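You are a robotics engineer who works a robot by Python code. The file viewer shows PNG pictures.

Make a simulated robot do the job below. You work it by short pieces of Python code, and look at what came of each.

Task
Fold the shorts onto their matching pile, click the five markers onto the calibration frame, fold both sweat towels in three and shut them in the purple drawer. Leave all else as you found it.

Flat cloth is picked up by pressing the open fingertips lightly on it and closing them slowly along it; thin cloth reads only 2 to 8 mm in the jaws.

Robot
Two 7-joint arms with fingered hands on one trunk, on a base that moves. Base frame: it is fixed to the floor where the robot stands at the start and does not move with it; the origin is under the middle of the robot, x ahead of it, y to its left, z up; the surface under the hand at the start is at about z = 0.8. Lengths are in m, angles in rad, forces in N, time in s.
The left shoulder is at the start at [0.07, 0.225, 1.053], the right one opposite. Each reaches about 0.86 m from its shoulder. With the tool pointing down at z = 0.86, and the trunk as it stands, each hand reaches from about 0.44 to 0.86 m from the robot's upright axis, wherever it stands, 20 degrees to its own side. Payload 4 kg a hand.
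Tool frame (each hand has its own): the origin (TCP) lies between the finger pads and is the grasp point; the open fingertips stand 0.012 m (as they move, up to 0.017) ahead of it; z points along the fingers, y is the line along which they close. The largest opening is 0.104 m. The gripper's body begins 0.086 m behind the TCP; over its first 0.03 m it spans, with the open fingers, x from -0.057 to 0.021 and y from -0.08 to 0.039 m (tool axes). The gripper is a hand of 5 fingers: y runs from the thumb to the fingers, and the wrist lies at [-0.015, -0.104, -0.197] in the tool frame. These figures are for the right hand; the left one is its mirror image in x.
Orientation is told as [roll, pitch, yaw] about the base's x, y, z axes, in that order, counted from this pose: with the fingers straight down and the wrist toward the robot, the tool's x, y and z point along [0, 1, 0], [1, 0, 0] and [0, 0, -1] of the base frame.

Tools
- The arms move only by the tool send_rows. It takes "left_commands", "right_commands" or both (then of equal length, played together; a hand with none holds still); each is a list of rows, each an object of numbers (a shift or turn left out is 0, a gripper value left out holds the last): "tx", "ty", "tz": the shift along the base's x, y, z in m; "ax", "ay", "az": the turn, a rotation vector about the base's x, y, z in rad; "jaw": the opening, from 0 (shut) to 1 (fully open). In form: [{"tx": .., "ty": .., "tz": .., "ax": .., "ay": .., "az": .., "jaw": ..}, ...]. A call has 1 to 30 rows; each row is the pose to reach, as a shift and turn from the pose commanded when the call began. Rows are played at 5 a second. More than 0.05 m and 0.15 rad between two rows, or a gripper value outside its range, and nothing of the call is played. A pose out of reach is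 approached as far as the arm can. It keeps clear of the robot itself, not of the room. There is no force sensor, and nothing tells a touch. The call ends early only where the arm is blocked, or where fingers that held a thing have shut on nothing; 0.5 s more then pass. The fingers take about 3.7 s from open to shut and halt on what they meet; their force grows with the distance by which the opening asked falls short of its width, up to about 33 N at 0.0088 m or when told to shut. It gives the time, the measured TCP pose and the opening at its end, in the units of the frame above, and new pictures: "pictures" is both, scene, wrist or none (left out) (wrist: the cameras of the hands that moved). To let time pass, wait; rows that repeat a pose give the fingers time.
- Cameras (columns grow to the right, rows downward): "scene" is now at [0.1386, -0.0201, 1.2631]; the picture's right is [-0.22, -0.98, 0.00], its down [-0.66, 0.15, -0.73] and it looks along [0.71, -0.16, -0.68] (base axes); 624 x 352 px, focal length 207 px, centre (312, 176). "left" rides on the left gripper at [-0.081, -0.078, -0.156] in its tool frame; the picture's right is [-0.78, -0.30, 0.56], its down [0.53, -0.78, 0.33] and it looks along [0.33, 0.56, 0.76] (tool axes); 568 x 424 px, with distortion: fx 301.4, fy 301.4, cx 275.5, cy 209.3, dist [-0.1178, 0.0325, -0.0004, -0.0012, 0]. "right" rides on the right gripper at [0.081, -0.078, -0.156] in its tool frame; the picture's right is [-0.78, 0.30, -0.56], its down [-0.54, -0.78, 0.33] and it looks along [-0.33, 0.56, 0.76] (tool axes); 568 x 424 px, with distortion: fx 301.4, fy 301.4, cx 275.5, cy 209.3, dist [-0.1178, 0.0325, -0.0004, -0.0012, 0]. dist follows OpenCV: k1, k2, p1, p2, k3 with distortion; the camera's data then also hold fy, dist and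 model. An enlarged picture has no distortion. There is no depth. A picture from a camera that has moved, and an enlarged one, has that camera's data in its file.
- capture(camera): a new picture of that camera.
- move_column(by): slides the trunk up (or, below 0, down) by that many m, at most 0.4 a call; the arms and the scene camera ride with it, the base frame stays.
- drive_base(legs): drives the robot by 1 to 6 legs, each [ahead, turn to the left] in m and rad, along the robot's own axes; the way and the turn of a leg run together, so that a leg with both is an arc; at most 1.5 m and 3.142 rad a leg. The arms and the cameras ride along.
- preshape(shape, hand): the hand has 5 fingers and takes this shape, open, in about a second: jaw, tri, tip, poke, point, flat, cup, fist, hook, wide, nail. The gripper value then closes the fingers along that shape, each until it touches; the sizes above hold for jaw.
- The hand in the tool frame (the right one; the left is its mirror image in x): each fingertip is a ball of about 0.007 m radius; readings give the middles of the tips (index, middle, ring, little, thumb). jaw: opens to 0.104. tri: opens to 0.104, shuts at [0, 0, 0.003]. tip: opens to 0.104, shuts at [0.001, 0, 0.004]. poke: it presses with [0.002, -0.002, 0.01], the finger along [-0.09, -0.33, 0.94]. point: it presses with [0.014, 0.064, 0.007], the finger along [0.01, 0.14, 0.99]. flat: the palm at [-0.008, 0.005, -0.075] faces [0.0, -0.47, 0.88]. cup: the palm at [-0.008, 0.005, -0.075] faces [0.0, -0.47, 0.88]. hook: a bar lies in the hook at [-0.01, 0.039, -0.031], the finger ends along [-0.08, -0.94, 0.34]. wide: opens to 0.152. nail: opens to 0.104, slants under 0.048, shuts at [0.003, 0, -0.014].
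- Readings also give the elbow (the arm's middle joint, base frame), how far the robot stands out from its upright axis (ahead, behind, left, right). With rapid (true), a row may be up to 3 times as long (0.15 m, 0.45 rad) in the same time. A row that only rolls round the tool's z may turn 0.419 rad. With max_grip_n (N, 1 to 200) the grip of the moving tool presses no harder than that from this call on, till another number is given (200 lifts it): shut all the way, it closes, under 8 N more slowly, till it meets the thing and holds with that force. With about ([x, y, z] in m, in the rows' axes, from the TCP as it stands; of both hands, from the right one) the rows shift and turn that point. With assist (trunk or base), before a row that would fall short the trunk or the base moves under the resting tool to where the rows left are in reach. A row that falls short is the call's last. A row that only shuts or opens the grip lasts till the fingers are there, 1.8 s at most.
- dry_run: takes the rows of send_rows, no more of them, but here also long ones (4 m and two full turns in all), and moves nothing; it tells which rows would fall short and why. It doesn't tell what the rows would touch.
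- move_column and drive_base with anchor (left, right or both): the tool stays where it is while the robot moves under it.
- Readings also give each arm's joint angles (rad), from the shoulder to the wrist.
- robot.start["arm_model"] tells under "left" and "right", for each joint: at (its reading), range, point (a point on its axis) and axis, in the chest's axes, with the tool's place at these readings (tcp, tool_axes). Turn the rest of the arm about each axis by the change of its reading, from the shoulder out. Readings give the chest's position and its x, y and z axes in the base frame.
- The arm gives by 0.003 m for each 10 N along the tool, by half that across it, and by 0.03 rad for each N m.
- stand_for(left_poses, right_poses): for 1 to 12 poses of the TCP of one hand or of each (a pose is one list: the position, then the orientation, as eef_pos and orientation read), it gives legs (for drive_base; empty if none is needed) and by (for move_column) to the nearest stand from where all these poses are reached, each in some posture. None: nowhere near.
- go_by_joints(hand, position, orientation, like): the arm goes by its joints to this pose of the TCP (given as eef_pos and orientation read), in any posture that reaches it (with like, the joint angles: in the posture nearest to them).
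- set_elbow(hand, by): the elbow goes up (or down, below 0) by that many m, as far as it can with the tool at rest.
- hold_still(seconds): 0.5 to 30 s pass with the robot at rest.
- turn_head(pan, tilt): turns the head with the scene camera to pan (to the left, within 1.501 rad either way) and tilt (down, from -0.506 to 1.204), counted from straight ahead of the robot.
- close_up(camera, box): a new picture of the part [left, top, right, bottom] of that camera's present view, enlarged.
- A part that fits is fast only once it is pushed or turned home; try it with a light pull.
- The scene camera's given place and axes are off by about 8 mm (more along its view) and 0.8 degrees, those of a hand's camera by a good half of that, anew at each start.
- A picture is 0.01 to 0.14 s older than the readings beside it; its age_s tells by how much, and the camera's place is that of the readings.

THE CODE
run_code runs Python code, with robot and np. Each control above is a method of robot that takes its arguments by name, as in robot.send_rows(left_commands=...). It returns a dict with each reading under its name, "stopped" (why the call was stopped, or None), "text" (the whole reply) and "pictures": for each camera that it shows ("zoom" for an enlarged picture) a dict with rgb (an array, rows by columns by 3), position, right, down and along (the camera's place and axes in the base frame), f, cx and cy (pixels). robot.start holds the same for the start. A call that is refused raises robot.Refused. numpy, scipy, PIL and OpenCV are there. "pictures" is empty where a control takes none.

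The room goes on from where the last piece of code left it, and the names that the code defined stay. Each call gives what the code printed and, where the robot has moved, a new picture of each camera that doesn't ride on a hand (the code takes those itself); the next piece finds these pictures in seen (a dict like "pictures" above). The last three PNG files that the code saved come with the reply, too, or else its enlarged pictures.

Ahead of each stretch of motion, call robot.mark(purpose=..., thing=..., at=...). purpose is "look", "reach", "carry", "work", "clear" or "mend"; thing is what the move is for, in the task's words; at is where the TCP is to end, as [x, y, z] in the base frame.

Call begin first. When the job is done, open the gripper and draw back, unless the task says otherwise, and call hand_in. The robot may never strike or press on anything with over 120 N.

Request:
begin()

```text
The code runs in /workdir/runs/start0.
time_s: 0.0
left_eef_pos: [0.5982, 0.1796, 1.0087]
left_orientation: [0.0, 0.002, -0.002]
left_finger_gap: 0.1037
left_shape: jaw
left_fingertips: [[-0.0056, 0.0584, 0.0024], [0.0113, 0.0584, 0.0038], [0.0274, 0.0597, -0.0004], [0.0423, 0.0574, -0.0192], [-0.0002, -0.0596, 0.0022]]
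left_joint angles: [1.22, 0.387, -0.501, 1.705, 0.639, -2.011, 0.572]
left_elbow: [0.366, 0.341, 0.963]
right_eef_pos: [0.4107, -0.2743, 0.9466]
right_orientation: [0.0, -0.002, 0.0]
right_finger_gap: 0.1037
right_shape: jaw
right_fingertips: [[0.0058, 0.058, 0.003], [-0.0108, 0.0592, 0.0041], [-0.0283, 0.059, 0.0004], [-0.043, 0.056, -0.0192], [-0.0001, -0.0589, 0.0017]]
right_joint angles: [0.756, 0.949, -0.171, 2.431, 1.114, -2.002, 0.848]
right_elbow: [0.218, -0.491, 0.925]
trunk travel left (down, up): [-0.548, 0.392]
robot x, y, heading: [-0.0006, -0.0013, -0.005]
stands out: [0.68, 0.27, 0.42, 0.57]
chest position: [0.0002, -0.0001, 1.0532]
chest axes: [[1.0, 0.0, -0.0002], [0.0, 1.0, 0.0001], [0.0002, -0.0001, 1.0]]
head pan, tilt: [-0.223, 0.749]
at 0 s; pictures: scene
```

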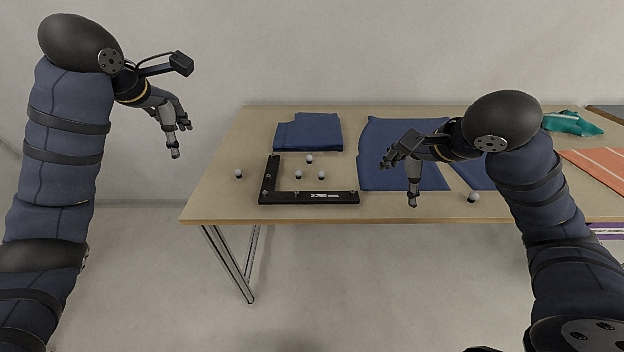

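```python
print(robot.start.keys())
for k,v in robot.start.items():
    if k not in('pictures',): print(k, v)
print({k:{kk:vv for kk,vv in v.items() if kk!='rgb'} for k,v in robot.start['pictures'].items()})
from PIL import Image
def save(p,name):
    Image.fromarray(p['rgb']).save(name)
r=robot.close_up(camera='scene',box=[200,90,400,220])
print(r['text'])
print({k:{kk:(vv if kk!='rgb' else vv.shape) for kk,vv in v.items()} for k,v in r['pictures'].items()})
save(r['pictures']['zoom'],'a.png')
r=robot.close_up(camera='scene',box=[340,90,624,260])
save(r['pictures']['zoom'],'b.png')
r=robot.capture(camera='right')
save(r['pictures']['right'],'c.png')
```

```text
dict_keys(['stopped', 'text', 'time_s', 'left_eef_pos', 'left_orientation', 'left_finger_gap', 'left_shape', 'left_fingertips', 'left_joint angles', 'left_elbow', 'right_eef_pos', 'right_orientation', 'right_finger_gap', 'right_shape', 'right_fingertips', 'right_joint angles', 'right_elbow', 'trunk travel left (down, up)', 'robot x, y, heading', 'stands out', 'chest position', 'chest axes', 'head pan, tilt', 'pictures', 'arm_model'])
stopped None
text time_s: 0.0
left_eef_pos: [0.5982, 0.1796, 1.0087]
left_orientation: [0.0, 0.002, -0.002]
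left_finger_gap: 0.1037
left_shape: jaw
left_fingertips: [[-0.0056, 0.0584, 0.0024], [0.0113, 0.0584, 0.0038], [0.0274, 0.0597, -0.0004], [0.0423, 0.0574, -0.0192], [-0.0002, -0.0596, 0.0022]]
left_joint angles: [1.22, 0.387, -0.501, 1.705, 0.639, -2.011, 0.572]
left_elbow: [0.366, 0.341, 0.963]
right_eef_pos: [0.4107, -0.2743, 0.9466]
right_orientation: [0.0, -0.002, 0.0]
right_finger_gap: 0.1037
right_shape: jaw
right_fingertips: [[0.0058, 0.058, 0.003], [-0.0108, 0.0592, 0.0041], [-0.0283, 0.059, 0.0004], [-0.043, 0.056, -0.0192], [-0.0001, -0.0589, 0.0017]]
right_joint angles: [0.756, 0.949, -0.171, 2.431, 1.114, -2.002, 0.848]
right_elbow: [0.218, -0.491, 0.925]
trunk travel left (down, up): [-0.548, 0.392]
robot x, y, heading: [-0.0006, -0.0013, -0.005]
stands out: [0.68, 0.27, 0.42, 0.57]
chest position: [0.0002, -0.0001, 1.0532]
chest axes: [[1.0, 0.0, -0.0002], [0.0, 1.0, 0.0001], [0.0002, -0.0001, 1.0]]
head pan, tilt: [-0.223, 0.749]
time_s 0.0
left_eef_pos [0.5982, 0.1796, 1.0087]
left_orientation [0.0, 0.002, -0.002]
left_finger_gap 0.1037
left_shape jaw
left_fingertips [[-0.0056, 0.0584, 0.0024], [0.0113, 0.0584, 0.0038], [0.0274, 0.0597, -0.0004], [0.0423, 0.0574, -0.0192], [-0.0002, -0.0596, 0.0022]]
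left_joint angles [1.22, 0.387, -0.501, 1.705, 0.639, -2.011, 0.572]
left_elbow [0.366, 0.341, 0.963]
right_eef_pos [0.4107, -0.2743, 0.9466]
right_orientation [0.0, -0.002, 0.0]
right_finger_gap 0.1037
right_shape jaw
right_fingertips [[0.0058, 0.058, 0.003], [-0.0108, 0.0592, 0.0041], [-0.0283, 0.059, 0.0004], [-0.043, 0.056, -0.0192], [-0.0001, -0.0589, 0.0017]]
right_joint angles [0.756, 0.949, -0.171, 2.431, 1.114, -2.002, 0.848]
right_elbow [0.218, -0.491, 0.925]
trunk travel left (down, up) [-0.548, 0.392]
robot x, y, heading [-0.0006, -0.0013, -0.005]
stands out [0.68, 0.27, 0.42, 0.57]
chest position [0.0002, -0.0001, 1.0532]
chest axes [[1.0, 0.0, -0.0002], [0.0, 1.0, 0.0001], [0.0002, -0.0001, 1.0]]
head pan, tilt [-0.223, 0.749]
arm_model {'left': {'at': [1.21911, 0.38694, -0.50004, 1.70536, 0.63879, -2.01027, 0.57229], 'range': [[-1.15192, 2.96706], [-0.40143, 2.56563], [-2.56563, 2.56563], [0.03491, 2.51327], [-2.86234, 2.86234], [-2.00713, 2.00713], [-3.00197, 3.00197]], 'point': [[0.0698, 0.1551, 0.0001], [0.0698, 0.2251, 0.0001], [0.1559, 0.2624, -0.0315], [0.3662, 0.3407, -0.0899], [0.4195, 0.2983, -0.0151], [0.4935, 0.1949, 0.1531], [0.5266, 0.1949, 0.1091]], 'axis': [[0.0, -1.0, 0.0001], [0.3442, 0.0001, 0.9389], [-0.8694, -0.3774, 0.3188], [0.1459, -0.8127, -0.5642], [-0.3511, 0.4906, -0.7975], [-0.4343, -0.8399, -0.3255], [-0.6014, 0.0013, 0.799]], 'slides': [False, False, False, False, False, False, False], 'tcp': [0.5978, 0.1797, -0.0443], 'tool_axes': [[0.0019, 1.0, -0.0001], [1.0, -0.0019, -0.0006], [-0.0006, -0.0001, -1.0]]}, 'right': {'at': [0.75485, 0.94981, -0.17087, 2.43194, 1.11352, -2.00189, 0.84753], 'range': [[-1.15192, 2.96706], [-0.40143, 2.56563], [-2.56563, 2.56563], [0.03491, 2.51327], [-2.86234, 2.86234], [-2.00713, 2.00713], [-3.00197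, 3.00197]], 'point': [[0.0698, -0.1549, 0.0001], [0.0698, -0.2249, 0.0001], [0.1093, -0.3055, -0.0418], [0.2176, -0.4914, -0.1282], [0.2577, -0.4329, -0.056], [0.3055, -0.2892, 0.0907], [0.3387, -0.2892, 0.0468]], 'axis': [[0.0, -1.0, 0.0001], [-0.7282, 0.0, -0.6853], [0.3987, -0.8134, -0.4236], [-0.4255, -0.5733, 0.7003], [0.2269, 0.6815, 0.6958], [0.5982, -0.6613, 0.4526], [0.6034, 0.0001, -0.7974]], 'slides': [False, False, False, False, False, False, False], 'tcp': [0.4103, -0.2742, -0.1064], 'tool_axes': [[-0.0007, 1.0, -0.0004], [1.0, 0.0007, 0.002], [0.002, -0.0004, -1.0]]}}
{'scene': {'position': array([ 0.1386, -0.0201,  1.2631]), 'right': array([-0.2214, -0.9752,  0.    ]), 'down': array([-0.6639,  0.1507, -0.7325]), 'along': array([ 0.7143, -0.1621, -0.6808]), 'f': 207.4, 'cx': 312.0, 'cy': 176.0, 'age_s': 0.019}, 'right': {'position': array([ 0.3329, -0.1928,  1.1019]), 'right': array([ 0.2958, -0.7759,  0.5571]), 'down': array([-0.7758, -0.5354, -0.3339]), 'along': array([ 0.5574, -0.3333, -0.7604]), 'f': 301.4, 'cx': 275.5, 'cy': 209.3, 'fy': 301.4, 'dist': array([-0.1178,  0.0325, -0.0004, -0.0012,  0.    ]), 'model': 'radial', 'age_s': 0.017}, 'left': {'position': array([0.5219, 0.0982, 1.1642]), 'right': array([-0.2979, -0.7754, -0.5569]), 'down': array([-0.7764,  0.5362, -0.3312]), 'along': array([ 0.5554,  0.3337, -0.7617]), 'f': 301.4, 'cx': 275.5, 'cy': 209.3, 'fy': 301.4, 'dist': array([-0.1178,  0.0325, -0.0004, -0.0012,  0.    ]), 'model': 'radial', 'age_s': 0.038}}
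2.71 times; it has an f, cx and cy of its own
{'zoom': {'position': array([ 0.1386, -0.0201,  1.2631]), 'right': array([-0.2214, -0.9752,  0.    ]), 'down': array([-0.6639,  0.1507, -0.7325]), 'along': array([ 0.7143, -0.1621, -0.6808]), 'f': 561.6, 'cx': 344.5, 'cy': 232.9, 'age_s': 0.019, 'rgb': (352, 624, 3)}}
at 0 s; pictures: a.png, b.png, c.png
```

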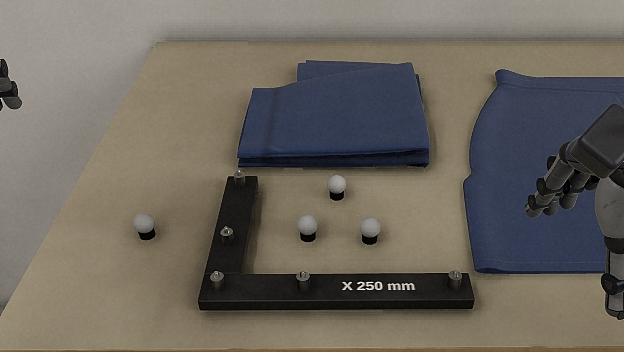

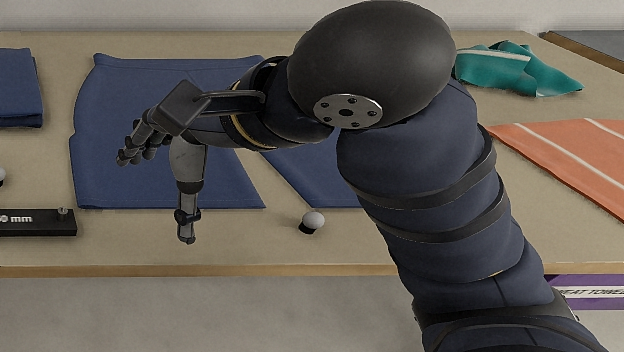

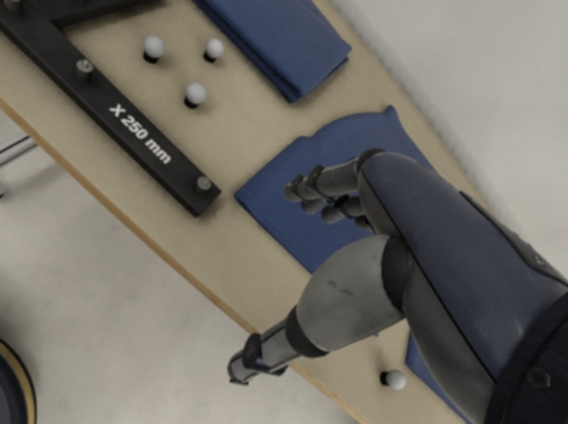

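```python
import cv2, math
def ray(p,u,v):
    if 'dist' in p and p.get('dist') is not None:
        K=np.array([[p['f'],0,p['cx']],[0,p.get('fy',p['f']),p['cy']],[0,0,1]])
        x,y=cv2.undistortPoints(np.array([[[u,v]]],float),K,np.array(p['dist'],float))[0,0]
    else:
        x=(u-p['cx'])/p['f']; y=(v-p['cy'])/p['f']
    d=np.array(p['along'])+x*np.array(p['right'])+y*np.array(p['down'])
    return np.array(p['position']),d/np.linalg.norm(d)
def onz(p,u,v,z):
    o,d=ray(p,u,v); return o+d*(z-o[2])/d[2]
def proj(p,P):
    q=np.array(P,float)-np.array(p['position'])
    x=q@np.array(p['right'])/(q@np.array(p['along'])); y=q@np.array(p['down'])/(q@np.array(p['along']))
    if 'dist' in p and p.get('dist') is not None:
        k1,k2,p1,p2,k3=p['dist']; r2=x*x+y*y; s=1+k1*r2+k2*r2*r2+k3*r2**3
        x,y=x*s+2*p1*x*y+p2*(r2+2*x*x), y*s+p1*(r2+2*y*y)+2*p2*x*y
    return np.array([p['cx']+p['f']*x,p['cy']+p.get('fy',p['f'])*y])
def tri(obs):
    A=np.zeros((3,3));b=np.zeros(3);R=[]
    for p,u,v in obs:
        o,d=ray(p,u,v);M=np.eye(3)-np.outer(d,d);A+=M;b+=M@o;R.append((o,M))
    X=np.linalg.solve(A,b)
    return X,[round(float(np.linalg.norm(M@(X-o))),4) for o,M in R]
np.set_printoptions(precision=4,suppress=True,linewidth=160)
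S0=robot.start['pictures']
save(robot.capture(camera='left')['pictures']['left'],'c.png')
Z0=robot.close_up(camera='scene',box=[200,90,400,220])['pictures']['zoom']
robot.mark(purpose='look',thing='towels and purple drawer',at=[0.41,-0.274,0.947])
r=robot.turn_head(pan=-1.0,tilt=0.6)
print(r['text'])
S1=r['pictures']['scene']
Image.fromarray(S1['rgb']).resize((1248,704),Image.LANCZOS).save('a.png')
```

```text
time_s: 1.5
left_eef_pos: [0.5981, 0.1796, 1.0087]
left_orientation: [0.0, 0.002, -0.002]
left_finger_gap: 0.1037
left_shape: jaw
left_fingertips: [[-0.0056, 0.0584, 0.0024], [0.0113, 0.0584, 0.0038], [0.0274, 0.0597, -0.0004], [0.0423, 0.0574, -0.0192], [-0.0002, -0.0596, 0.0022]]
left_joint angles: [1.22, 0.387, -0.501, 1.705, 0.639, -2.011, 0.572]
left_elbow: [0.366, 0.341, 0.963]
right_eef_pos: [0.4106, -0.2743, 0.9466]
right_orientation: [0.0, -0.002, 0.0]
right_finger_gap: 0.1037
right_shape: jaw
right_fingertips: [[0.0058, 0.058, 0.003], [-0.0108, 0.0592, 0.0041], [-0.0283, 0.059, 0.0004], [-0.043, 0.056, -0.0192], [-0.0001, -0.0589, 0.0017]]
right_joint angles: [0.756, 0.949, -0.171, 2.431, 1.114, -2.002, 0.848]
right_elbow: [0.218, -0.491, 0.925]
trunk travel left (down, up): [-0.548, 0.392]
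robot x, y, heading: [-0.0006, -0.0013, -0.005]
stands out: [0.68, 0.27, 0.42, 0.57]
chest position: [0.0002, -0.0001, 1.0532]
chest axes: [[1.0, 0.0, -0.0002], [0.0, 1.0, 0.0001], [0.0002, -0.0001, 1.0]]
head pan, tilt: [-1.0, 0.602]
at 2 s; pictures: scene, c.png, a.png
```

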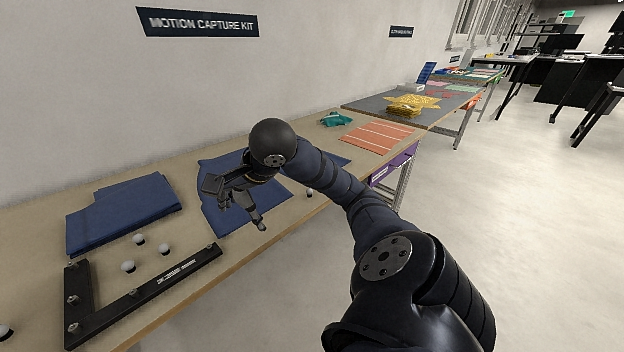

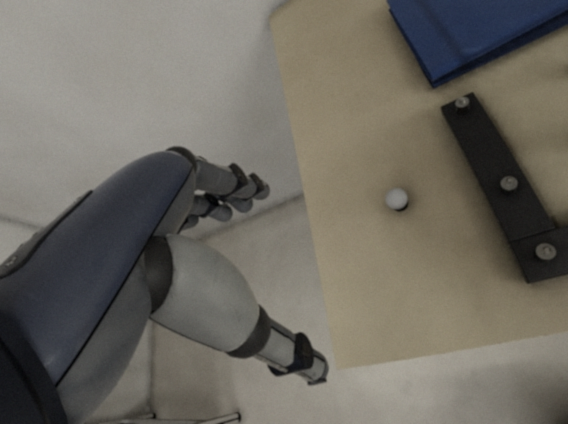

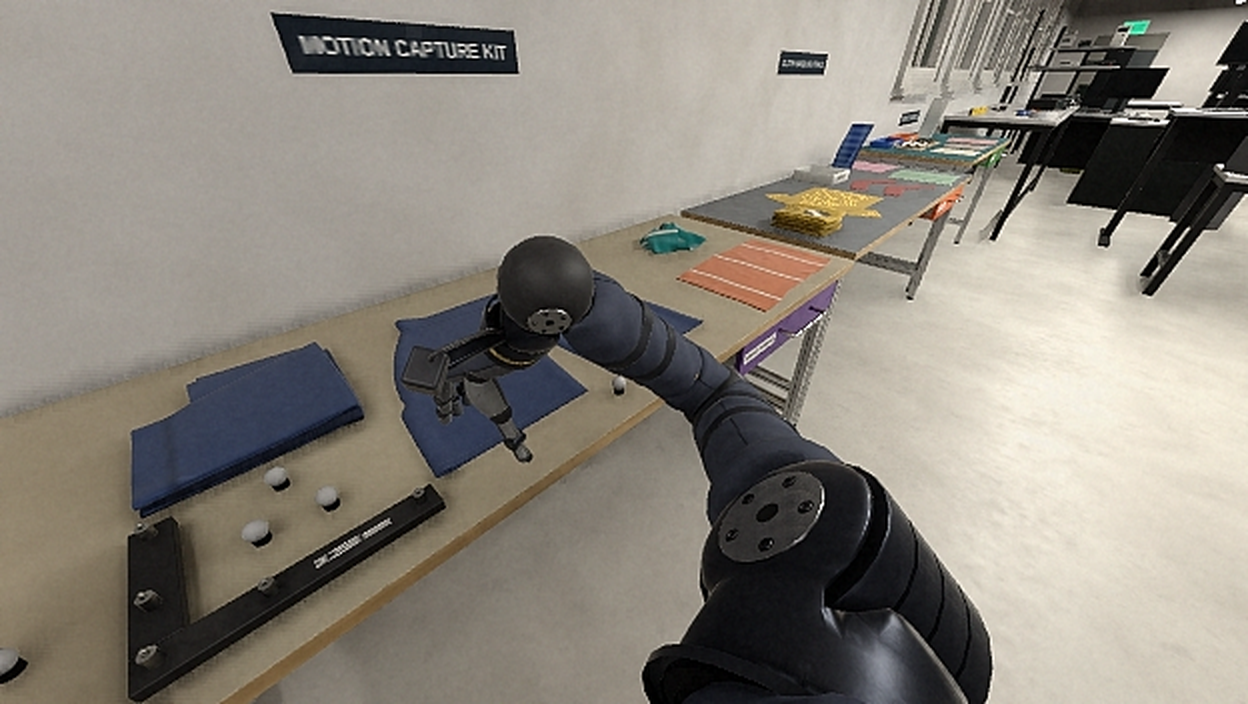

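```python
Z1=robot.close_up(camera='scene',box=[300,95,440,215])['pictures']['zoom']
Image.fromarray(Z1['rgb']).resize((1248,704),Image.LANCZOS).save('a.png')
def topview(p,z,x0,x1,y0,y1,res=0.001,name=None,grid=0.05):
    xs=np.arange(x1,x0,-res); ys=np.arange(y1,y0,-res)
    X,Y=np.meshgrid(xs,ys,indexing='ij')
    q=np.stack([X,Y,np.full_like(X,z)],-1)-np.array(p['position'])
    w=q@np.array(p['along']); w=np.where(w>0.01,w,np.nan)
    x=q@np.array(p['right'])/w; y=q@np.array(p['down'])/w
    if p.get('dist') is not None:
        k1,k2,p1,p2,k3=p['dist']; r2=x*x+y*y; s=1+k1*r2+k2*r2*r2
        x,y=x*s+2*p1*x*y+p2*(r2+2*x*x), y*s+p1*(r2+2*y*y)+2*p2*x*y
    U=np.nan_to_num(p['cx']+p['f']*x,nan=-9).astype(np.float32);V=np.nan_to_num(p['cy']+p.get('fy',p['f'])*y,nan=-9).astype(np.float32)
    im=cv2.remap(np.ascontiguousarray(p['rgb']),U,V,cv2.INTER_CUBIC)
    if grid:
        ov=im.copy()
        for gx in np.arange(math.ceil(x0/grid)*grid,x1,grid):
            i=int(round((x1-gx)/res)); cv2.line(ov,(0,i),(im.shape[1],i),(255,255,0),1)
        for gy in np.arange(math.ceil(y0/grid)*grid,y1,grid):
            j=int(round((y1-gy)/res)); cv2.line(ov,(j,0),(j,im.shape[0]),(255,255,0),1)
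        im=cv2.addWeighted(im,0.75,ov,0.25,0)
        for gx in np.arange(math.ceil(x0/grid)*grid,x1,grid):
            i=int(round((x1-gx)/res)); cv2.putText(im,'%.2f'%gx,(0,i-2),cv2.FONT_HERSHEY_SIMPLEX,0.35,(255,0,0),1)
        for gy in np.arange(math.ceil(y0/grid)*grid,y1,grid):
            j=int(round((y1-gy)/res)); cv2.putText(im,'%.2f'%gy,(j+1,10),cv2.FONT_HERSHEY_SIMPLEX,0.35,(255,0,0),1)
    if name: Image.fromarray(im).save(name)
    return im
topview(S0['scene'],0.8,0.1,1.1,-1.6,0.3,0.0015,'b.png',0.1)
topview(S1,0.8,0.1,1.1,-1.6,0.3,0.0015,'c.png',0.1)
# triangulate table height
L0=S0['left'];R0=S0['right'];C0=S0['scene']
print('corner',tri([(L0,335,368),(C0,180,220)]))
print('marker L',tri([(L0,397,198),(Z0,144,224)]))
print('m',tri([(R0,154,46),(Z0,308,224)]),tri([(R0,214,47),(Z0,337,184)]),tri([(R0,195,93),(Z0,371,228)]))
print('shorts corner',tri([(R0,235,196),(Z0,476,272)]))
print('shorts corner',tri([(R0,392,106),(Z0,497,70)]))
```

```text
corner (array([0.5471, 0.263 , 0.7854]), [0.0025, 0.0025])
marker L (array([0.6882, 0.1006, 0.8079]), [0.0049, 0.0049])
m (array([ 0.6364, -0.0878,  0.8172]), [0.0036, 0.0036]) (array([ 0.7081, -0.1392,  0.8162]), [0.0051, 0.0051]) (array([ 0.6163, -0.16  ,  0.8143]), [0.0037, 0.0037])
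shorts corner (array([ 0.5559, -0.2764,  0.7689]), [0.001, 0.001])
shorts corner (array([ 0.9143, -0.461 ,  0.8395]), [0.011, 0.011])
at 2 s; pictures: a.png, b.png, c.png
```

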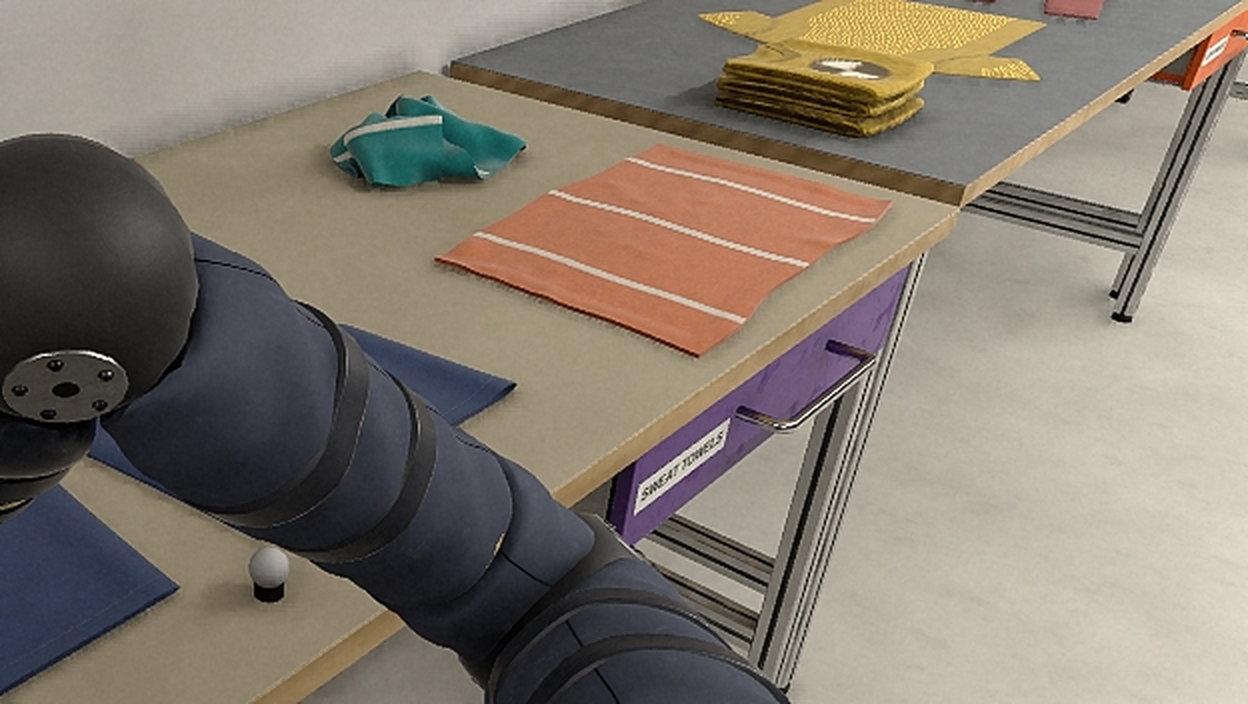

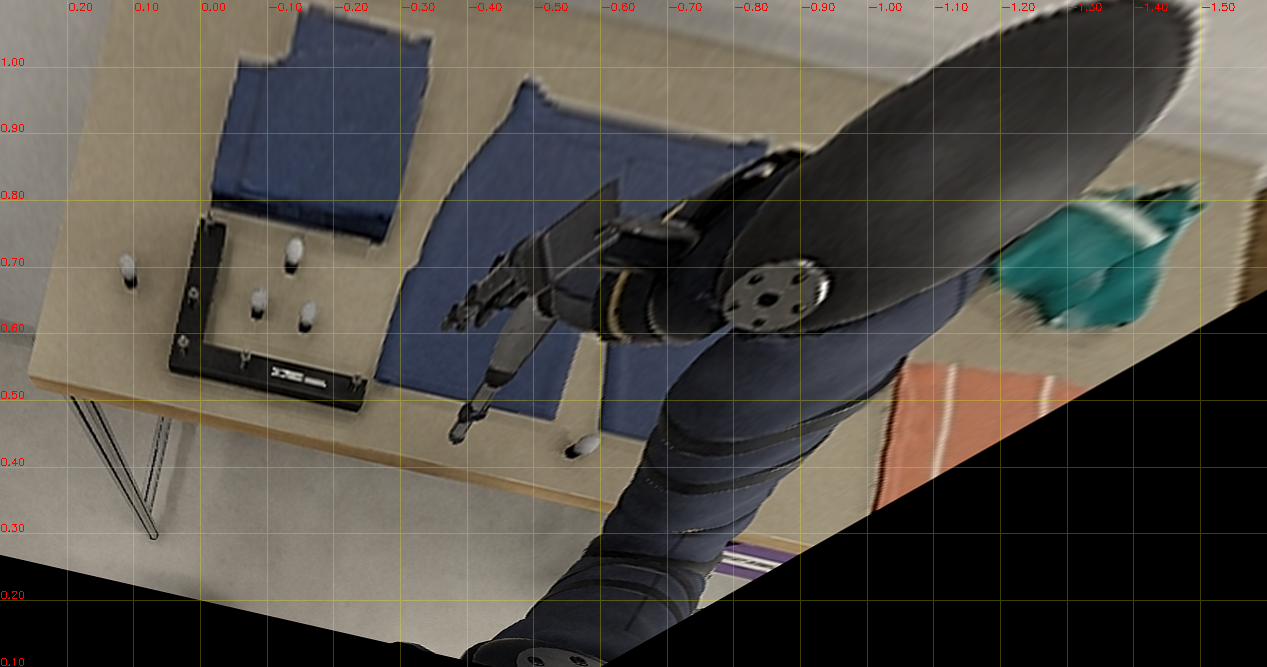

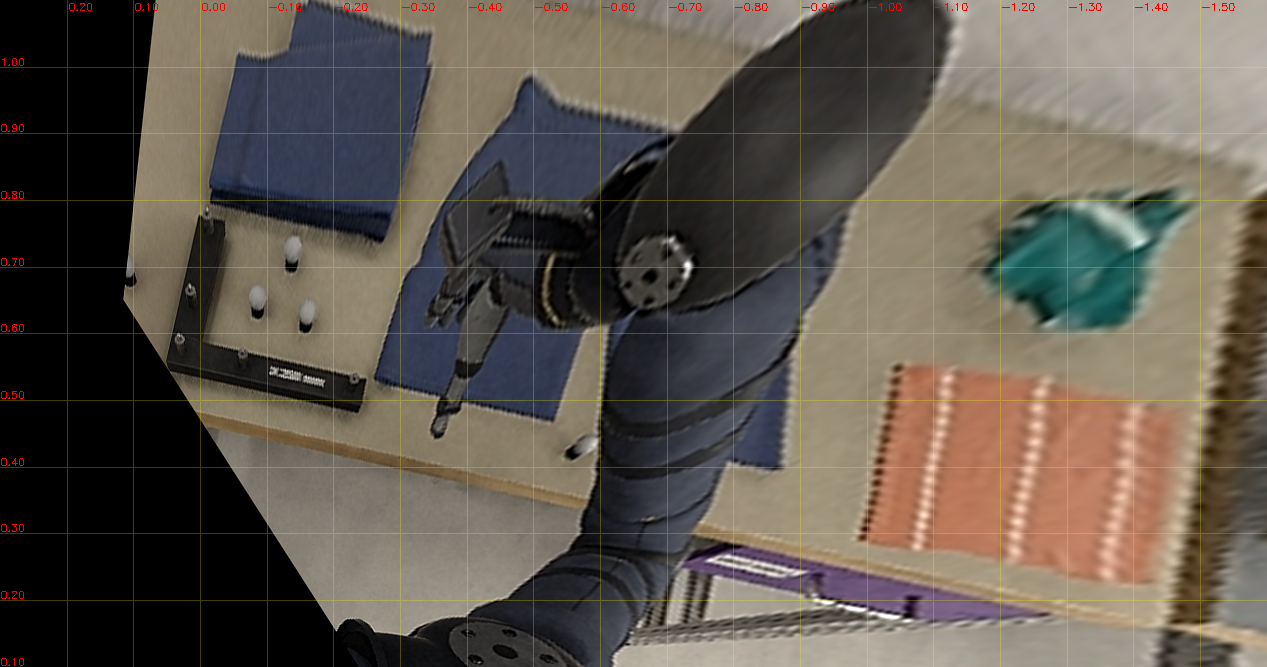

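```python
def zoom(cam,box,name=None,scale=2):
    z=robot.close_up(camera=cam,box=[int(b) for b in box])['pictures']['zoom']
    if name:
        im=Image.fromarray(z['rgb']); im.resize((im.width*scale,im.height*scale),Image.LANCZOS).save(name)
    return z
Za=zoom('scene',[55,160,195,270],'a.png')
Zb=zoom('right',[170,0,420,230],'b.png')
Zc=zoom('left',[370,0,568,290],'c.png')
```

```text
at 2 s; pictures: a.png, b.png, c.png
```

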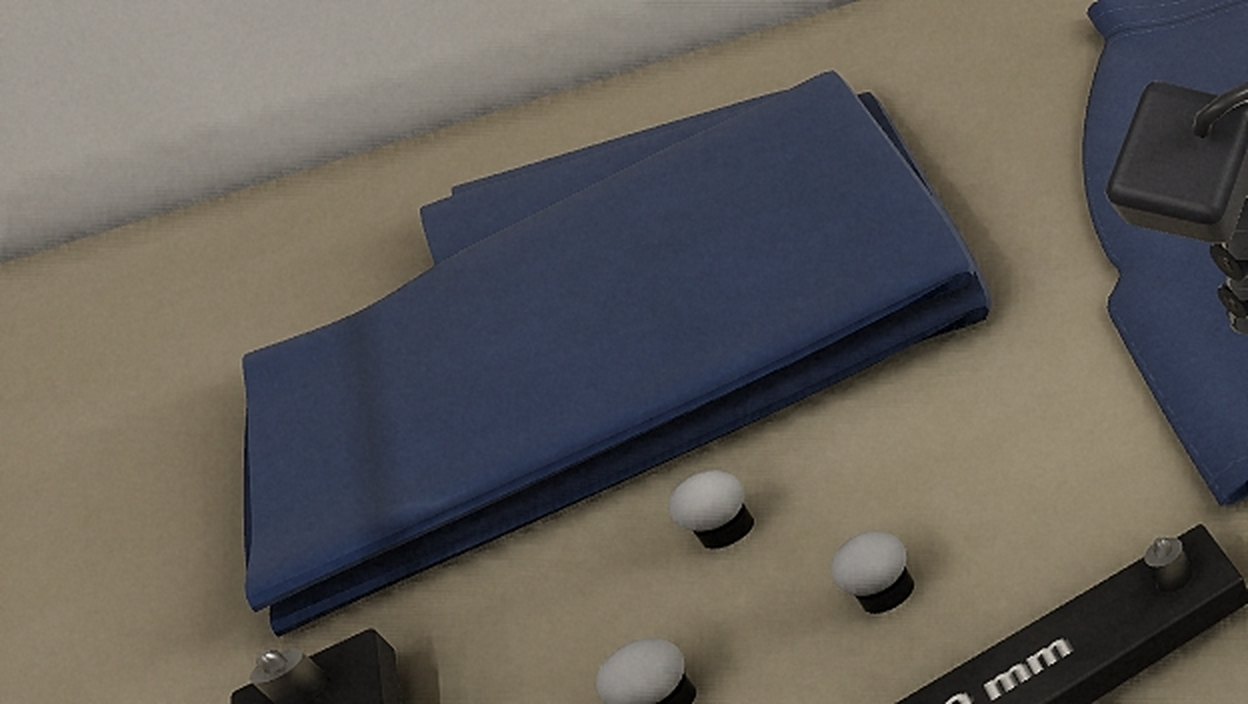

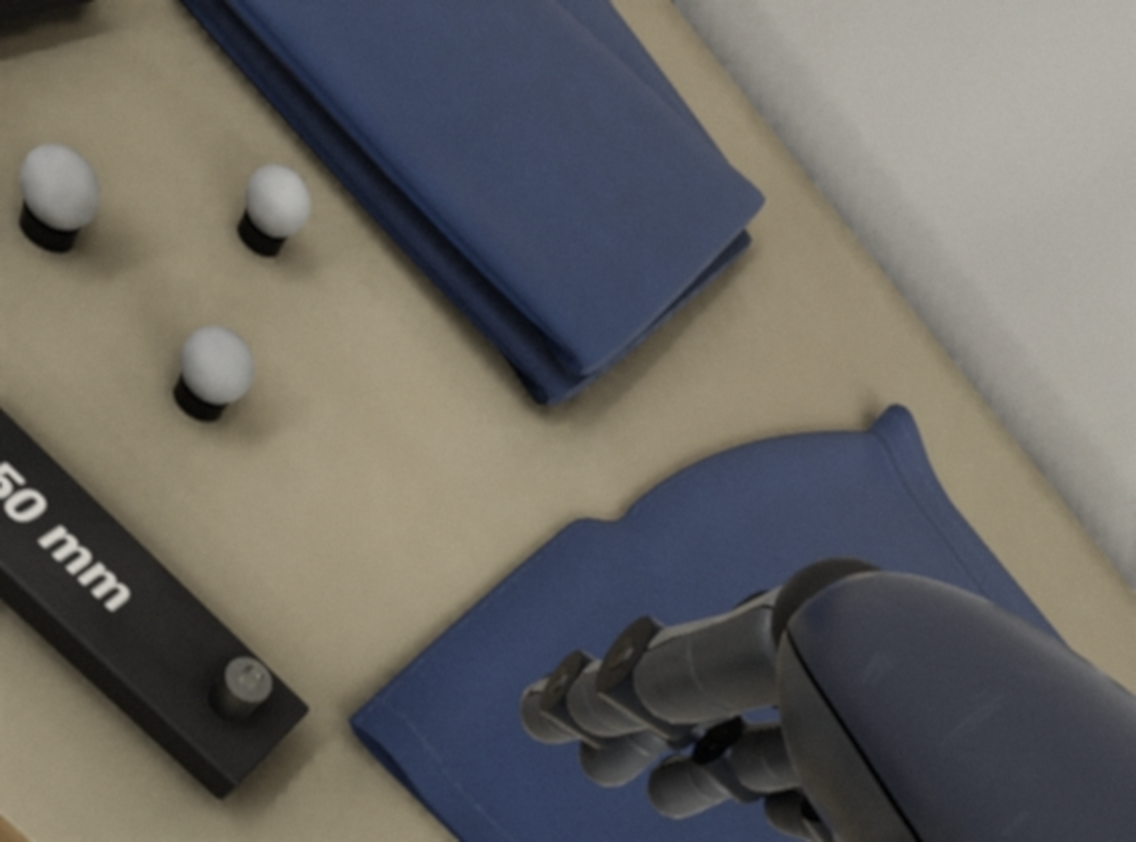

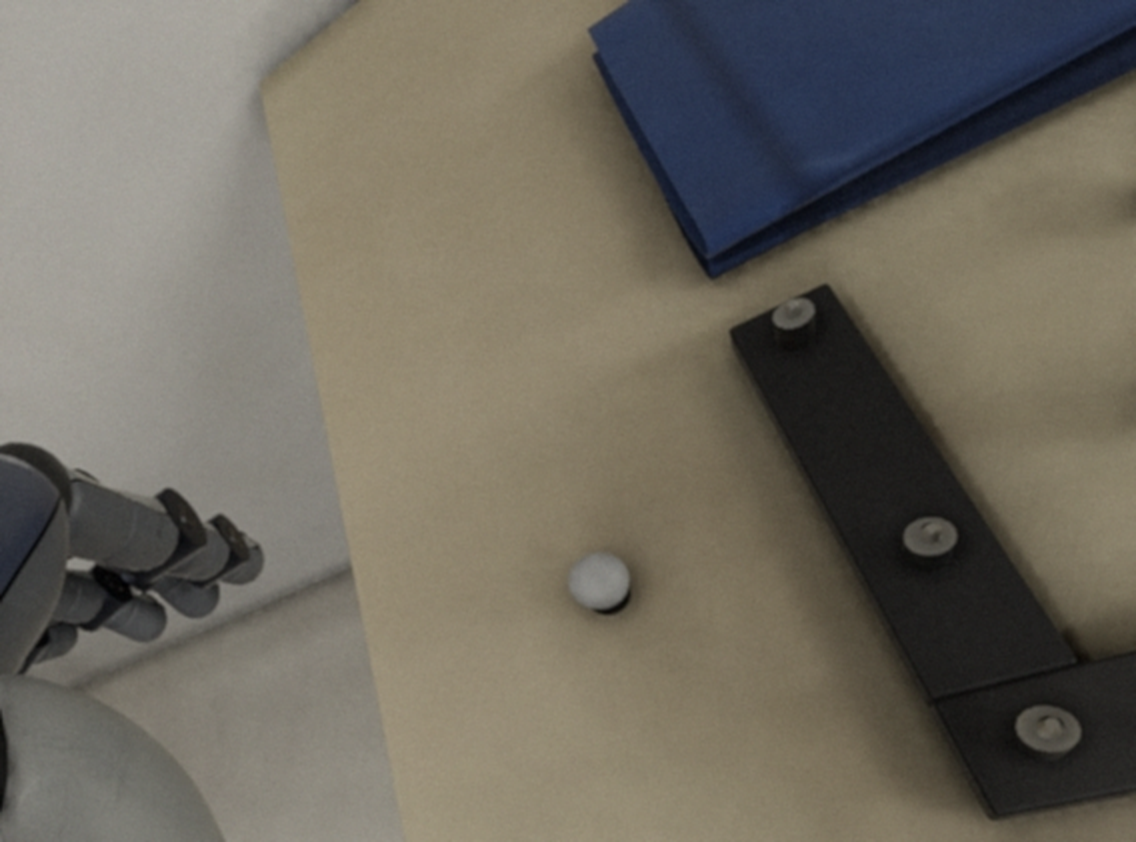

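```python
from scipy.spatial.transform import Rotation as Rot
from scipy.optimize import least_squares
AM=robot.start['arm_model']
RT0=np.array([[0,1,0],[1,0,0],[0,0,-1.]]).T
def ori2R(o): return Rot.from_euler('xyz',o).as_matrix()@RT0
def R2ori(R): return Rot.from_matrix(R@RT0.T).as_euler('xyz')
def rv(v): return Rot.from_rotvec(v).as_matrix()
_M={}
for h in('left','right'):
    m=AM[h]; ax=np.array(m['axis']); ax/=np.linalg.norm(ax,axis=1)[:,None]
    Rt=np.array(m['tool_axes']).T; U,_,Vt=np.linalg.svd(Rt)
    _M[h]=dict(q0=np.array(m['at']),pt=np.array(m['point']),ax=ax,tcp=np.array(m['tcp']),R=U@Vt,lo=np.array(m['range'])[:,0],hi=np.array(m['range'])[:,1])
def _rod(a,t):
    K=np.array([[0,-a[2],a[1]],[a[2],0,-a[0]],[-a[1],a[0],0]]); return np.eye(3)+math.sin(t)*K+(1-math.cos(t))*K@K
def fk(h,q):
    m=_M[h]; R=np.eye(3); t=np.zeros(3); P=[];A=[]
    for i in range(7):
        P.append(R@m['pt'][i]+t);A.append(R@m['ax'][i])
        Ri=_rod(m['ax'][i],q[i]-m['q0'][i]); t=R@(m['pt'][i]-Ri@m['pt'][i])+t; R=R@Ri
    return R@m['tcp']+t,R@m['R'],np.array(P),np.array(A)
def ik(h,p,R,q0,it=80,marg=0.0):
    m=_M[h]; q=np.clip(np.array(q0,float),m['lo']+marg,m['hi']-marg)
    for k in range(it):
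        pp,RR,P,A=fk(h,q)
        e=np.r_[p-pp,0.3*Rot.from_matrix(R@RR.T).as_rotvec()]
        if np.linalg.norm(e)<3e-4: return q,np.linalg.norm(e)
        J=np.vstack([np.cross(A,pp-P).T,0.3*A.T])
        act=np.ones(7)
        for _ in range(3):
            Ja=J*act; dq=Ja.T@np.linalg.solve(Ja@Ja.T+1e-4*np.eye(6),e)
            bad=((q>=m['hi']-marg-1e-6)&(dq>0))|((q<=m['lo']+marg+1e-6)&(dq<0))
            if not bad.any(): break
            act[bad]=0
        s=np.abs(dq).max()
        if s>0.3: dq*=0.3/s
        q=np.clip(q+dq,m['lo']+marg,m['hi']-marg)
    return q,np.linalg.norm(e)
QS={'left':np.array(robot.start['left_joint angles']),'right':np.array(robot.start['right_joint angles'])}
import time
t0=time.time()
for dz in (0,0.15,0.3):
  for yaw in (0,0.8,1.57):
    print('column',dz,'yaw',yaw,' y from 0.3 to -0.7')
    for x in np.arange(0.95,0.2,-0.1):
        s=''
        for y in np.arange(0.3,-0.75,-0.1):
            q,e=ik('right',np.array([x,y,0.8-1.053-dz]),ori2R([0,0,yaw]),[0.7,0.6,-0.3,1.7,0.6,-1.5,0.6],it=50)
            s+='#' if e<1e-3 else '.'
        print('%.2f'%x,s)
print(time.time()-t0)
```

```text
column 0 yaw 0  y from 0.3 to -0.7
0.95 ...........
0.85 ...........
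0.75 ...#####...
0.65 ..########.
0.55 .##########
0.45 .##########
0.35 .###...####
0.25 ..#.....###
column 0 yaw 0.8  y from 0.3 to -0.7
0.95 ...........
0.85 ...........
0.75 ...####....
0.65 .########..
0.55 .#########.
0.45 ##########.
0.35 ####..#####
0.25 .##....####
column 0 yaw 1.57  y from 0.3 to -0.7
0.95 ...........
0.85 ...........
0.75 ...........
0.65 ..#####....
0.55 .########..
0.45 ##########.
0.35 ##########.
0.25 ####..#####
column 0.15 yaw 0  y from 0.3 to -0.7
0.95 ...........
0.85 ...........
0.75 ....####...
0.65 ..#######..
0.55 .#########.
0.45 .##########
0.35 .##########
0.25 .####.#####
column 0.15 yaw 0.8  y from 0.3 to -0.7
0.95 ...........
0.85 ...........
0.75 ...........
0.65 ..######...
0.55 .########..
0.45 ##########.
0.35 ###########
0.25 ###########
column 0.15 yaw 1.57  y from 0.3 to -0.7
0.95 ...........
0.85 ...........
0.75 ...........
0.65 ...###.....
0.55 .#######...
0.45 #########..
0.35 ##########.
0.25 ##########.
column 0.3 yaw 0  y from 0.3 to -0.7
0.95 ...........
0.85 ...........
0.75 ...........
0.65 ...#####...
0.55 ..#######..
0.45 .#########.
0.35 .##########
0.25 .##########
column 0.3 yaw 0.8  y from 0.3 to -0.7
0.95 ...........
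0.85 ...........
0.75 ...........
0.65 ....##.....
0.55 ..######...
0.45 .########..
0.35 .#########.
0.25 ##########.
column 0.3 yaw 1.57  y from 0.3 to -0.7
0.95 ...........
0.85 ...........
0.75 ...........
0.65 ...........
0.55 ...####....
0.45 .#######...
0.35 .########..
0.25 ##########.
5.2096545696258545
at 2 s; pictures: none, as the robot has not moved
```

```python
LAST=r
def pose(h,r=None):
    r=r or LAST
    return np.array(r[h+'_eef_pos']),ori2R(r[h+'_orientation'])
def tips(h,r=None):
    r=r or LAST
    p,R=pose(h,r); return p+np.array(r[h+'_fingertips'])@R.T
def overlay(z,pts,rad,name,scale=2,col=(255,0,0)):
    im=np.array(Image.fromarray(z['rgb']).resize((z['rgb'].shape[1]*scale,z['rgb'].shape[0]*scale),Image.LANCZOS))
    for P in pts:
        u=(proj(z,P)+0.0)*scale; d=np.linalg.norm(np.array(P)-z['position'])
        if np.abs(u).max()>1e4: continue
        cv2.circle(im,(int(round(u[0])),int(round(u[1]))),max(2,int(round(rad/d*z['f']*scale))),col,1)
    Image.fromarray(im).save(name)
Zr=zoom('right',[170,150,430,410]); overlay(Zr,tips('right'),0.007,'a.png')
Zl=zoom('left',[130,150,390,410]); overlay(Zl,tips('left'),0.007,'b.png')
Zs=zoom('scene',[190,170,300,240]); overlay(Zs,tips('right'),0.007,'c.png')
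print([proj(Zr,P)*2 for P in tips('right')]);print([proj(Zl,P)*2 for P in tips('left')]);print([proj(Zs,P)*2 for P in tips('right')])
```

```text
[array([528.1932, 136.0441]), array([577.1332, 170.7344]), array([637.2605, 203.5672]), array([734.2268, 219.8177]), array([376.045 , 656.9207])]
[array([573.4212, 137.2292]), array([525.0813, 176.9167]), array([465.7487, 201.6744]), array([369.3194, 217.0308]), array([733.5117, 670.0421])]
[array([399.403 , 379.2438]), array([456.0431, 339.9169]), array([512.5215, 287.5068]), array([552.6545, 196.106 ]), array([788.2877, 569.6253])]
at 2 s; pictures: a.png, b.png, c.png
```

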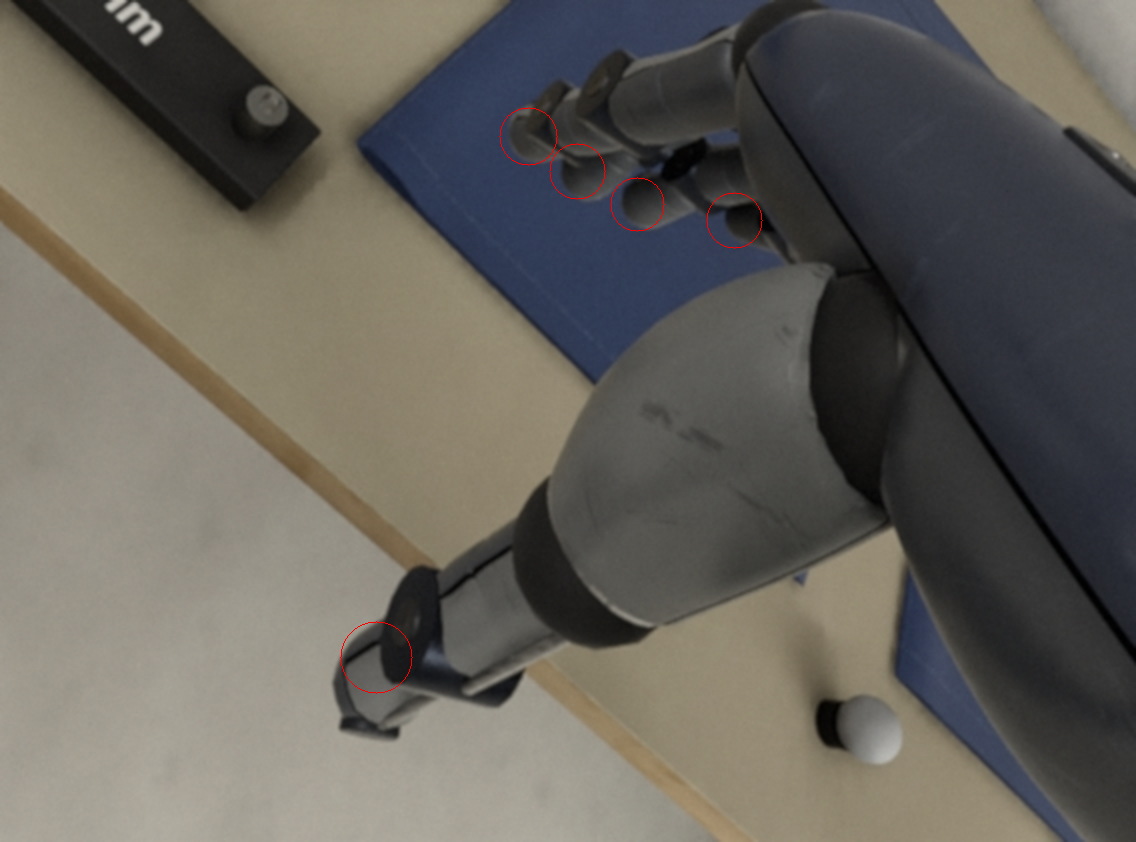

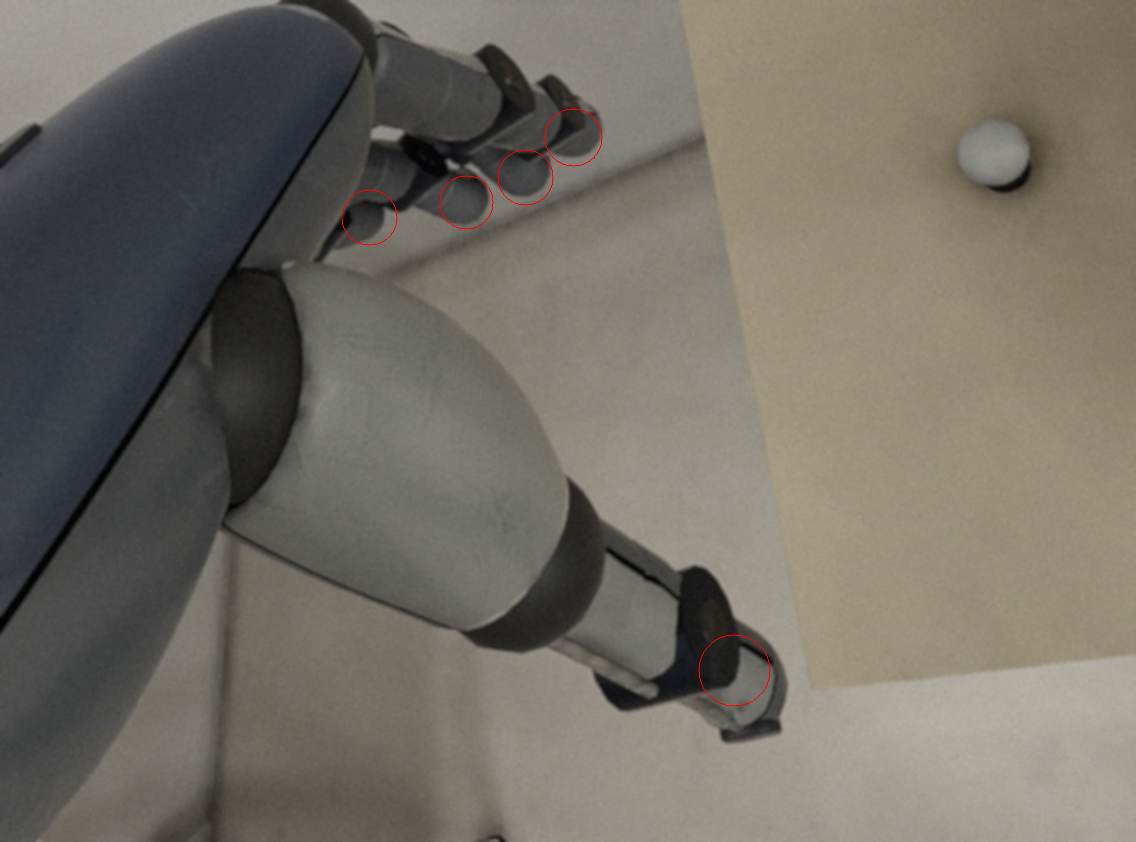

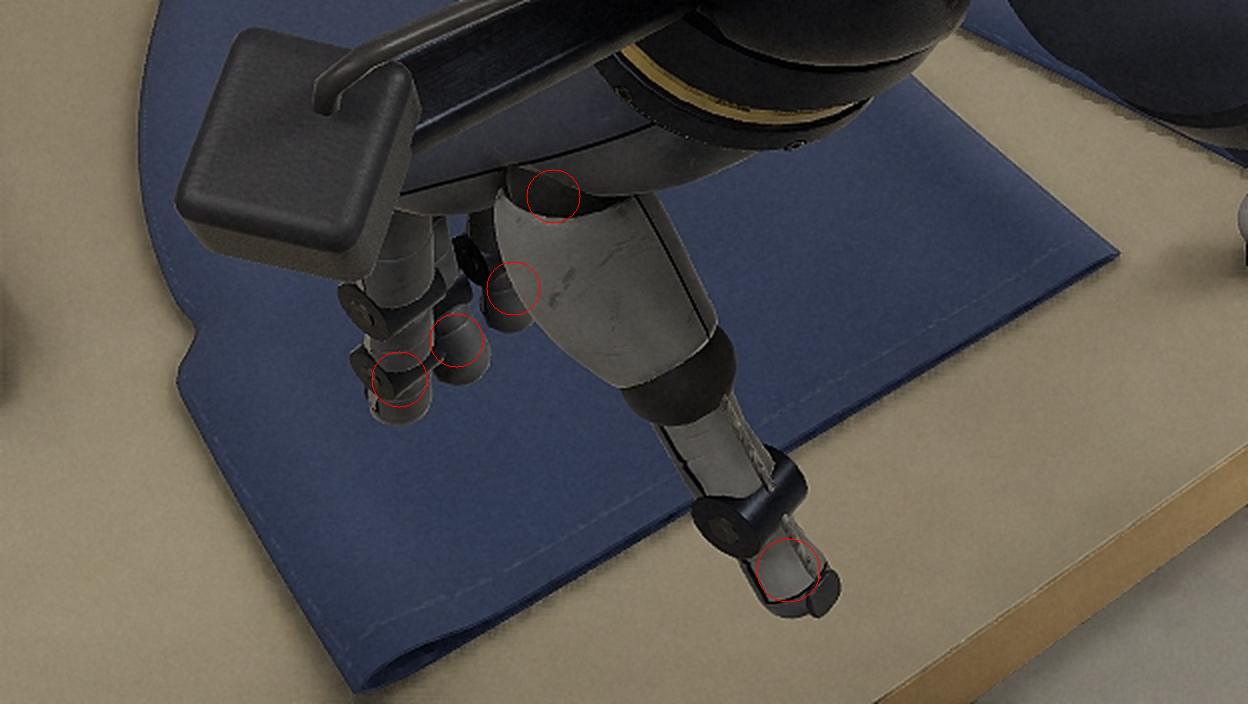

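```python
CAL={'scene':np.zeros(6),'left':np.zeros(6),'right':np.zeros(6)}
def corr(p,c):
    Rc=np.array([p['right'],p['down'],p['along']]).T
    U,_,Vt=np.linalg.svd(Rc);Rc=U@Vt
    q=dict(p); q['position']=np.array(p['position'])+Rc@c[:3]; R2=Rc@rv(c[3:])
    q['right'],q['down'],q['along']=R2.T; return q
OBS=[] # (cam, pic, name, u, v, sigma px)
def ob(cam,p,s,sig,**k):
    for n,(u,v) in k.items(): OBS.append((cam,p,n,u/s,v/s,sig))
ob('scene',Z0,1,1.0,pnlb=(238,166),pnlt=(237,157),pflt=(252,88),pnrt=(429,148),pnrb=(428,166),pfrt=(412,63),m2=(337,184.5),m3=(371,228),m1=(307.5,225),m0=(143.5,223.5),f1=(227,177),f2=(257,177),f3=(199,303),f4=(469,273),f5=(474,301),tfl=(156,41),shl=(476,272),swl=(497,71))
ob('scene',Za,2,1.5,pnlb=(277,634),pnlt=(253,610),pflt=(244,355),pnrt=(972,272),pnrb=(988,318),pfrt=(833,71),m2=(707,500),m3=(869,564),f2=(375,630),f4=(1202,524),shl=(1223,504),swl=(1089,8))
ob('right',Zb,2,1.0,pnrt=(585,372),pnrb=(545,404),pfrt=(765,198),m2=(278,201),m3=(217,365),m1=(60,186),f4=(308,709),f5=(232,783),shl=(351,722),swl=(898,405))
ob('left',Zc,2,1.0,pnlb=(714,278),pnlt=(711,259),pflt=(589,30),m0=(599,581),f1=(731,330),f2=(828,286),f3=(993,815),tfl=(262,82))
ob('left',Zl,2,1.0,tnl=(811,689),m0=(994,153))
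ob('scene',S0['scene'],1,0.7,tnl=(179,219.5),m4=(474,195.5))
ob('right',Zr,2,1.0,m4=(869,729))
ob('scene',Z1,2,1.0,m4=(268,567))
KN={}
for i,P in enumerate(tips('right')): KN['rt%d'%i]=P
for i,P in enumerate(tips('left')): KN['lt%d'%i]=P
ob('right',Zr,2,2.0,rt0=(533,134),rt1=(584,175),rt2=(645,205))
ob('left',Zl,2,2.0,lt0=(577,132),lt1=(526,174),lt2=(464,202))
ob('scene',Zs,2,2.0,rt0=(401,396),rt1=(462,358),rt2=(511,306))
SAME=[['m0','m1','m2','m3','m4'],['f1','f2','f3','f4','f5'],['tfl','tnl']]
PT={}
def ba(verbose=True):
    names=sorted({o[2] for o in OBS if o[2] not in KN})
    cams=['scene','left','right']
    x0=[CAL[c] for c in cams]
    for n in names:
        if n not in PT:
            o=[o for o in OBS if o[2]==n][0]; PT[n]=onz(o[1],o[3],o[4],0.8)
        x0.append(PT[n])
    x0=np.concatenate(x0)
    sg=np.array([[.005,.005,.008,.008,.008,.008],[.003,.003,.004,.005,.005,.005],[.003,.003,.004,.005,.005,.005]]).ravel()
    def f(x):
        C={c:x[6*i:6*i+6] for i,c in enumerate(cams)}; P=dict(KN); P.update({n:x[18+3*i:21+3*i] for i,n in enumerate(names)})
        cache={};res=[]
        for cam,p,n,u,v,s in OBS:
            if id(p) not in cache: cache[id(p)]=corr(p,C[cam])
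            res.append((proj(cache[id(p)],P[n])-[u,v])/s)
        res.append(x[:18]/sg)
        for g in SAME:
            z=np.array([P[n][2] for n in g if n in P]); res.append((z-z.mean())/0.0005)
        return np.concatenate(res)
    s=least_squares(f,x0,loss='soft_l1',x_scale=0.01)
    for i,c in enumerate(cams): CAL[c]=s.x[6*i:6*i+6]
    for i,n in enumerate(names): PT[n]=s.x[18+3*i:21+3*i]
    if verbose:
        print(CAL); rr=s.fun[:2*len(OBS)].reshape(-1,2)
        print('rms',np.sqrt((rr**2).mean()),[(o[0],o[2],np.round(e,1).tolist()) for o,e in zip(OBS,rr) if np.abs(e).max()>2])
        for n in names: print(n,PT[n])
ba()
```

```text
{'scene': array([-0.0031,  0.0018, -0.0041,  0.012 ,  0.0079,  0.0043]), 'left': array([-0.0001, -0.0001,  0.0065, -0.0042, -0.0037, -0.0013]), 'right': array([ 0.0007,  0.0005,  0.0082,  0.0032, -0.0066, -0.0023])}
rms 0.4405792554860013 []
f1 [ 0.7595 -0.0055  0.8163]
f2 [ 0.7504 -0.0431  0.8163]
f3 [0.5454 0.0425 0.8162]
f4 [ 0.5197 -0.248   0.8164]
f5 [ 0.4821 -0.2383  0.8163]
m0 [0.6856 0.1011 0.8186]
m1 [ 0.6371 -0.0902  0.8186]
m2 [ 0.7073 -0.1422  0.8186]
m3 [ 0.6154 -0.1624  0.8186]
m4 [ 0.4222 -0.5675  0.8187]
pflt [ 0.9837 -0.0642  0.8244]
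pfrt [ 0.9978 -0.3402  0.8312]
pnlb [ 0.799  -0.0208  0.804 ]
pnlt [ 0.7979 -0.0209  0.8193]
pnrb [ 0.7323 -0.277   0.8092]
pnrt [ 0.7512 -0.2841  0.8235]
shl [ 0.5352 -0.266   0.8003]
swl [ 0.9705 -0.4902  0.8132]
tfl [1.2656 0.0975 0.7992]
tnl [0.5467 0.2595 0.7992]
at 2 s; pictures: none, as the robot has not moved
```

```python
TH=-0.222; RTB=rv([0,0,TH]); ZT=0.80
def W(a,b,z=ZT): return RTB@np.array([a,b,z],float)
def T(p): return RTB.T@np.array(p,float)
def cam(p,c): return corr(p,CAL[c])
def tcam(p,c):
    q=cam(p,c)
    for k in('position','right','down','along'): q[k]=RTB.T@q[k]
    return q
for n in sorted(PT): print(n,T(PT[n]))
topview(tcam(S0['scene'],'scene'),0.803,0.4,1.25,-1.0,0.4,0.00115,'a.png',0.1)
topview(tcam(S1,'scene'),0.803,0.4,1.25,-1.55,-0.15,0.00115,'b.png',0.1)
```

```text
f1 [0.742  0.1618 0.8163]
f2 [0.7415 0.1232 0.8163]
f3 [0.5226 0.1616 0.8162]
f4 [ 0.5615 -0.1275  0.8164]
f5 [ 0.5228 -0.1263  0.8163]
m0 [0.6465 0.2496 0.8186]
m1 [0.6413 0.0523 0.8186]
m2 [0.7213 0.017  0.8186]
m3 [ 0.6361 -0.0229  0.8186]
m4 [ 0.5368 -0.4606  0.8187]
pflt [0.9737 0.154  0.8244]
pfrt [ 1.0482 -0.1122  0.8312]
pnlb [0.7839 0.1557 0.804 ]
pnlt [0.7829 0.1553 0.8193]
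pnrb [ 0.7754 -0.109   0.8092]
pnrt [ 0.7953 -0.1117  0.8235]
shl [ 0.5807 -0.1416  0.8003]
swl [ 1.0546 -0.2644  0.8132]
tfl [1.2131 0.3738 0.7992]
tnl [0.4762 0.3735 0.7992]
at 2 s; pictures: a.png, b.png
```

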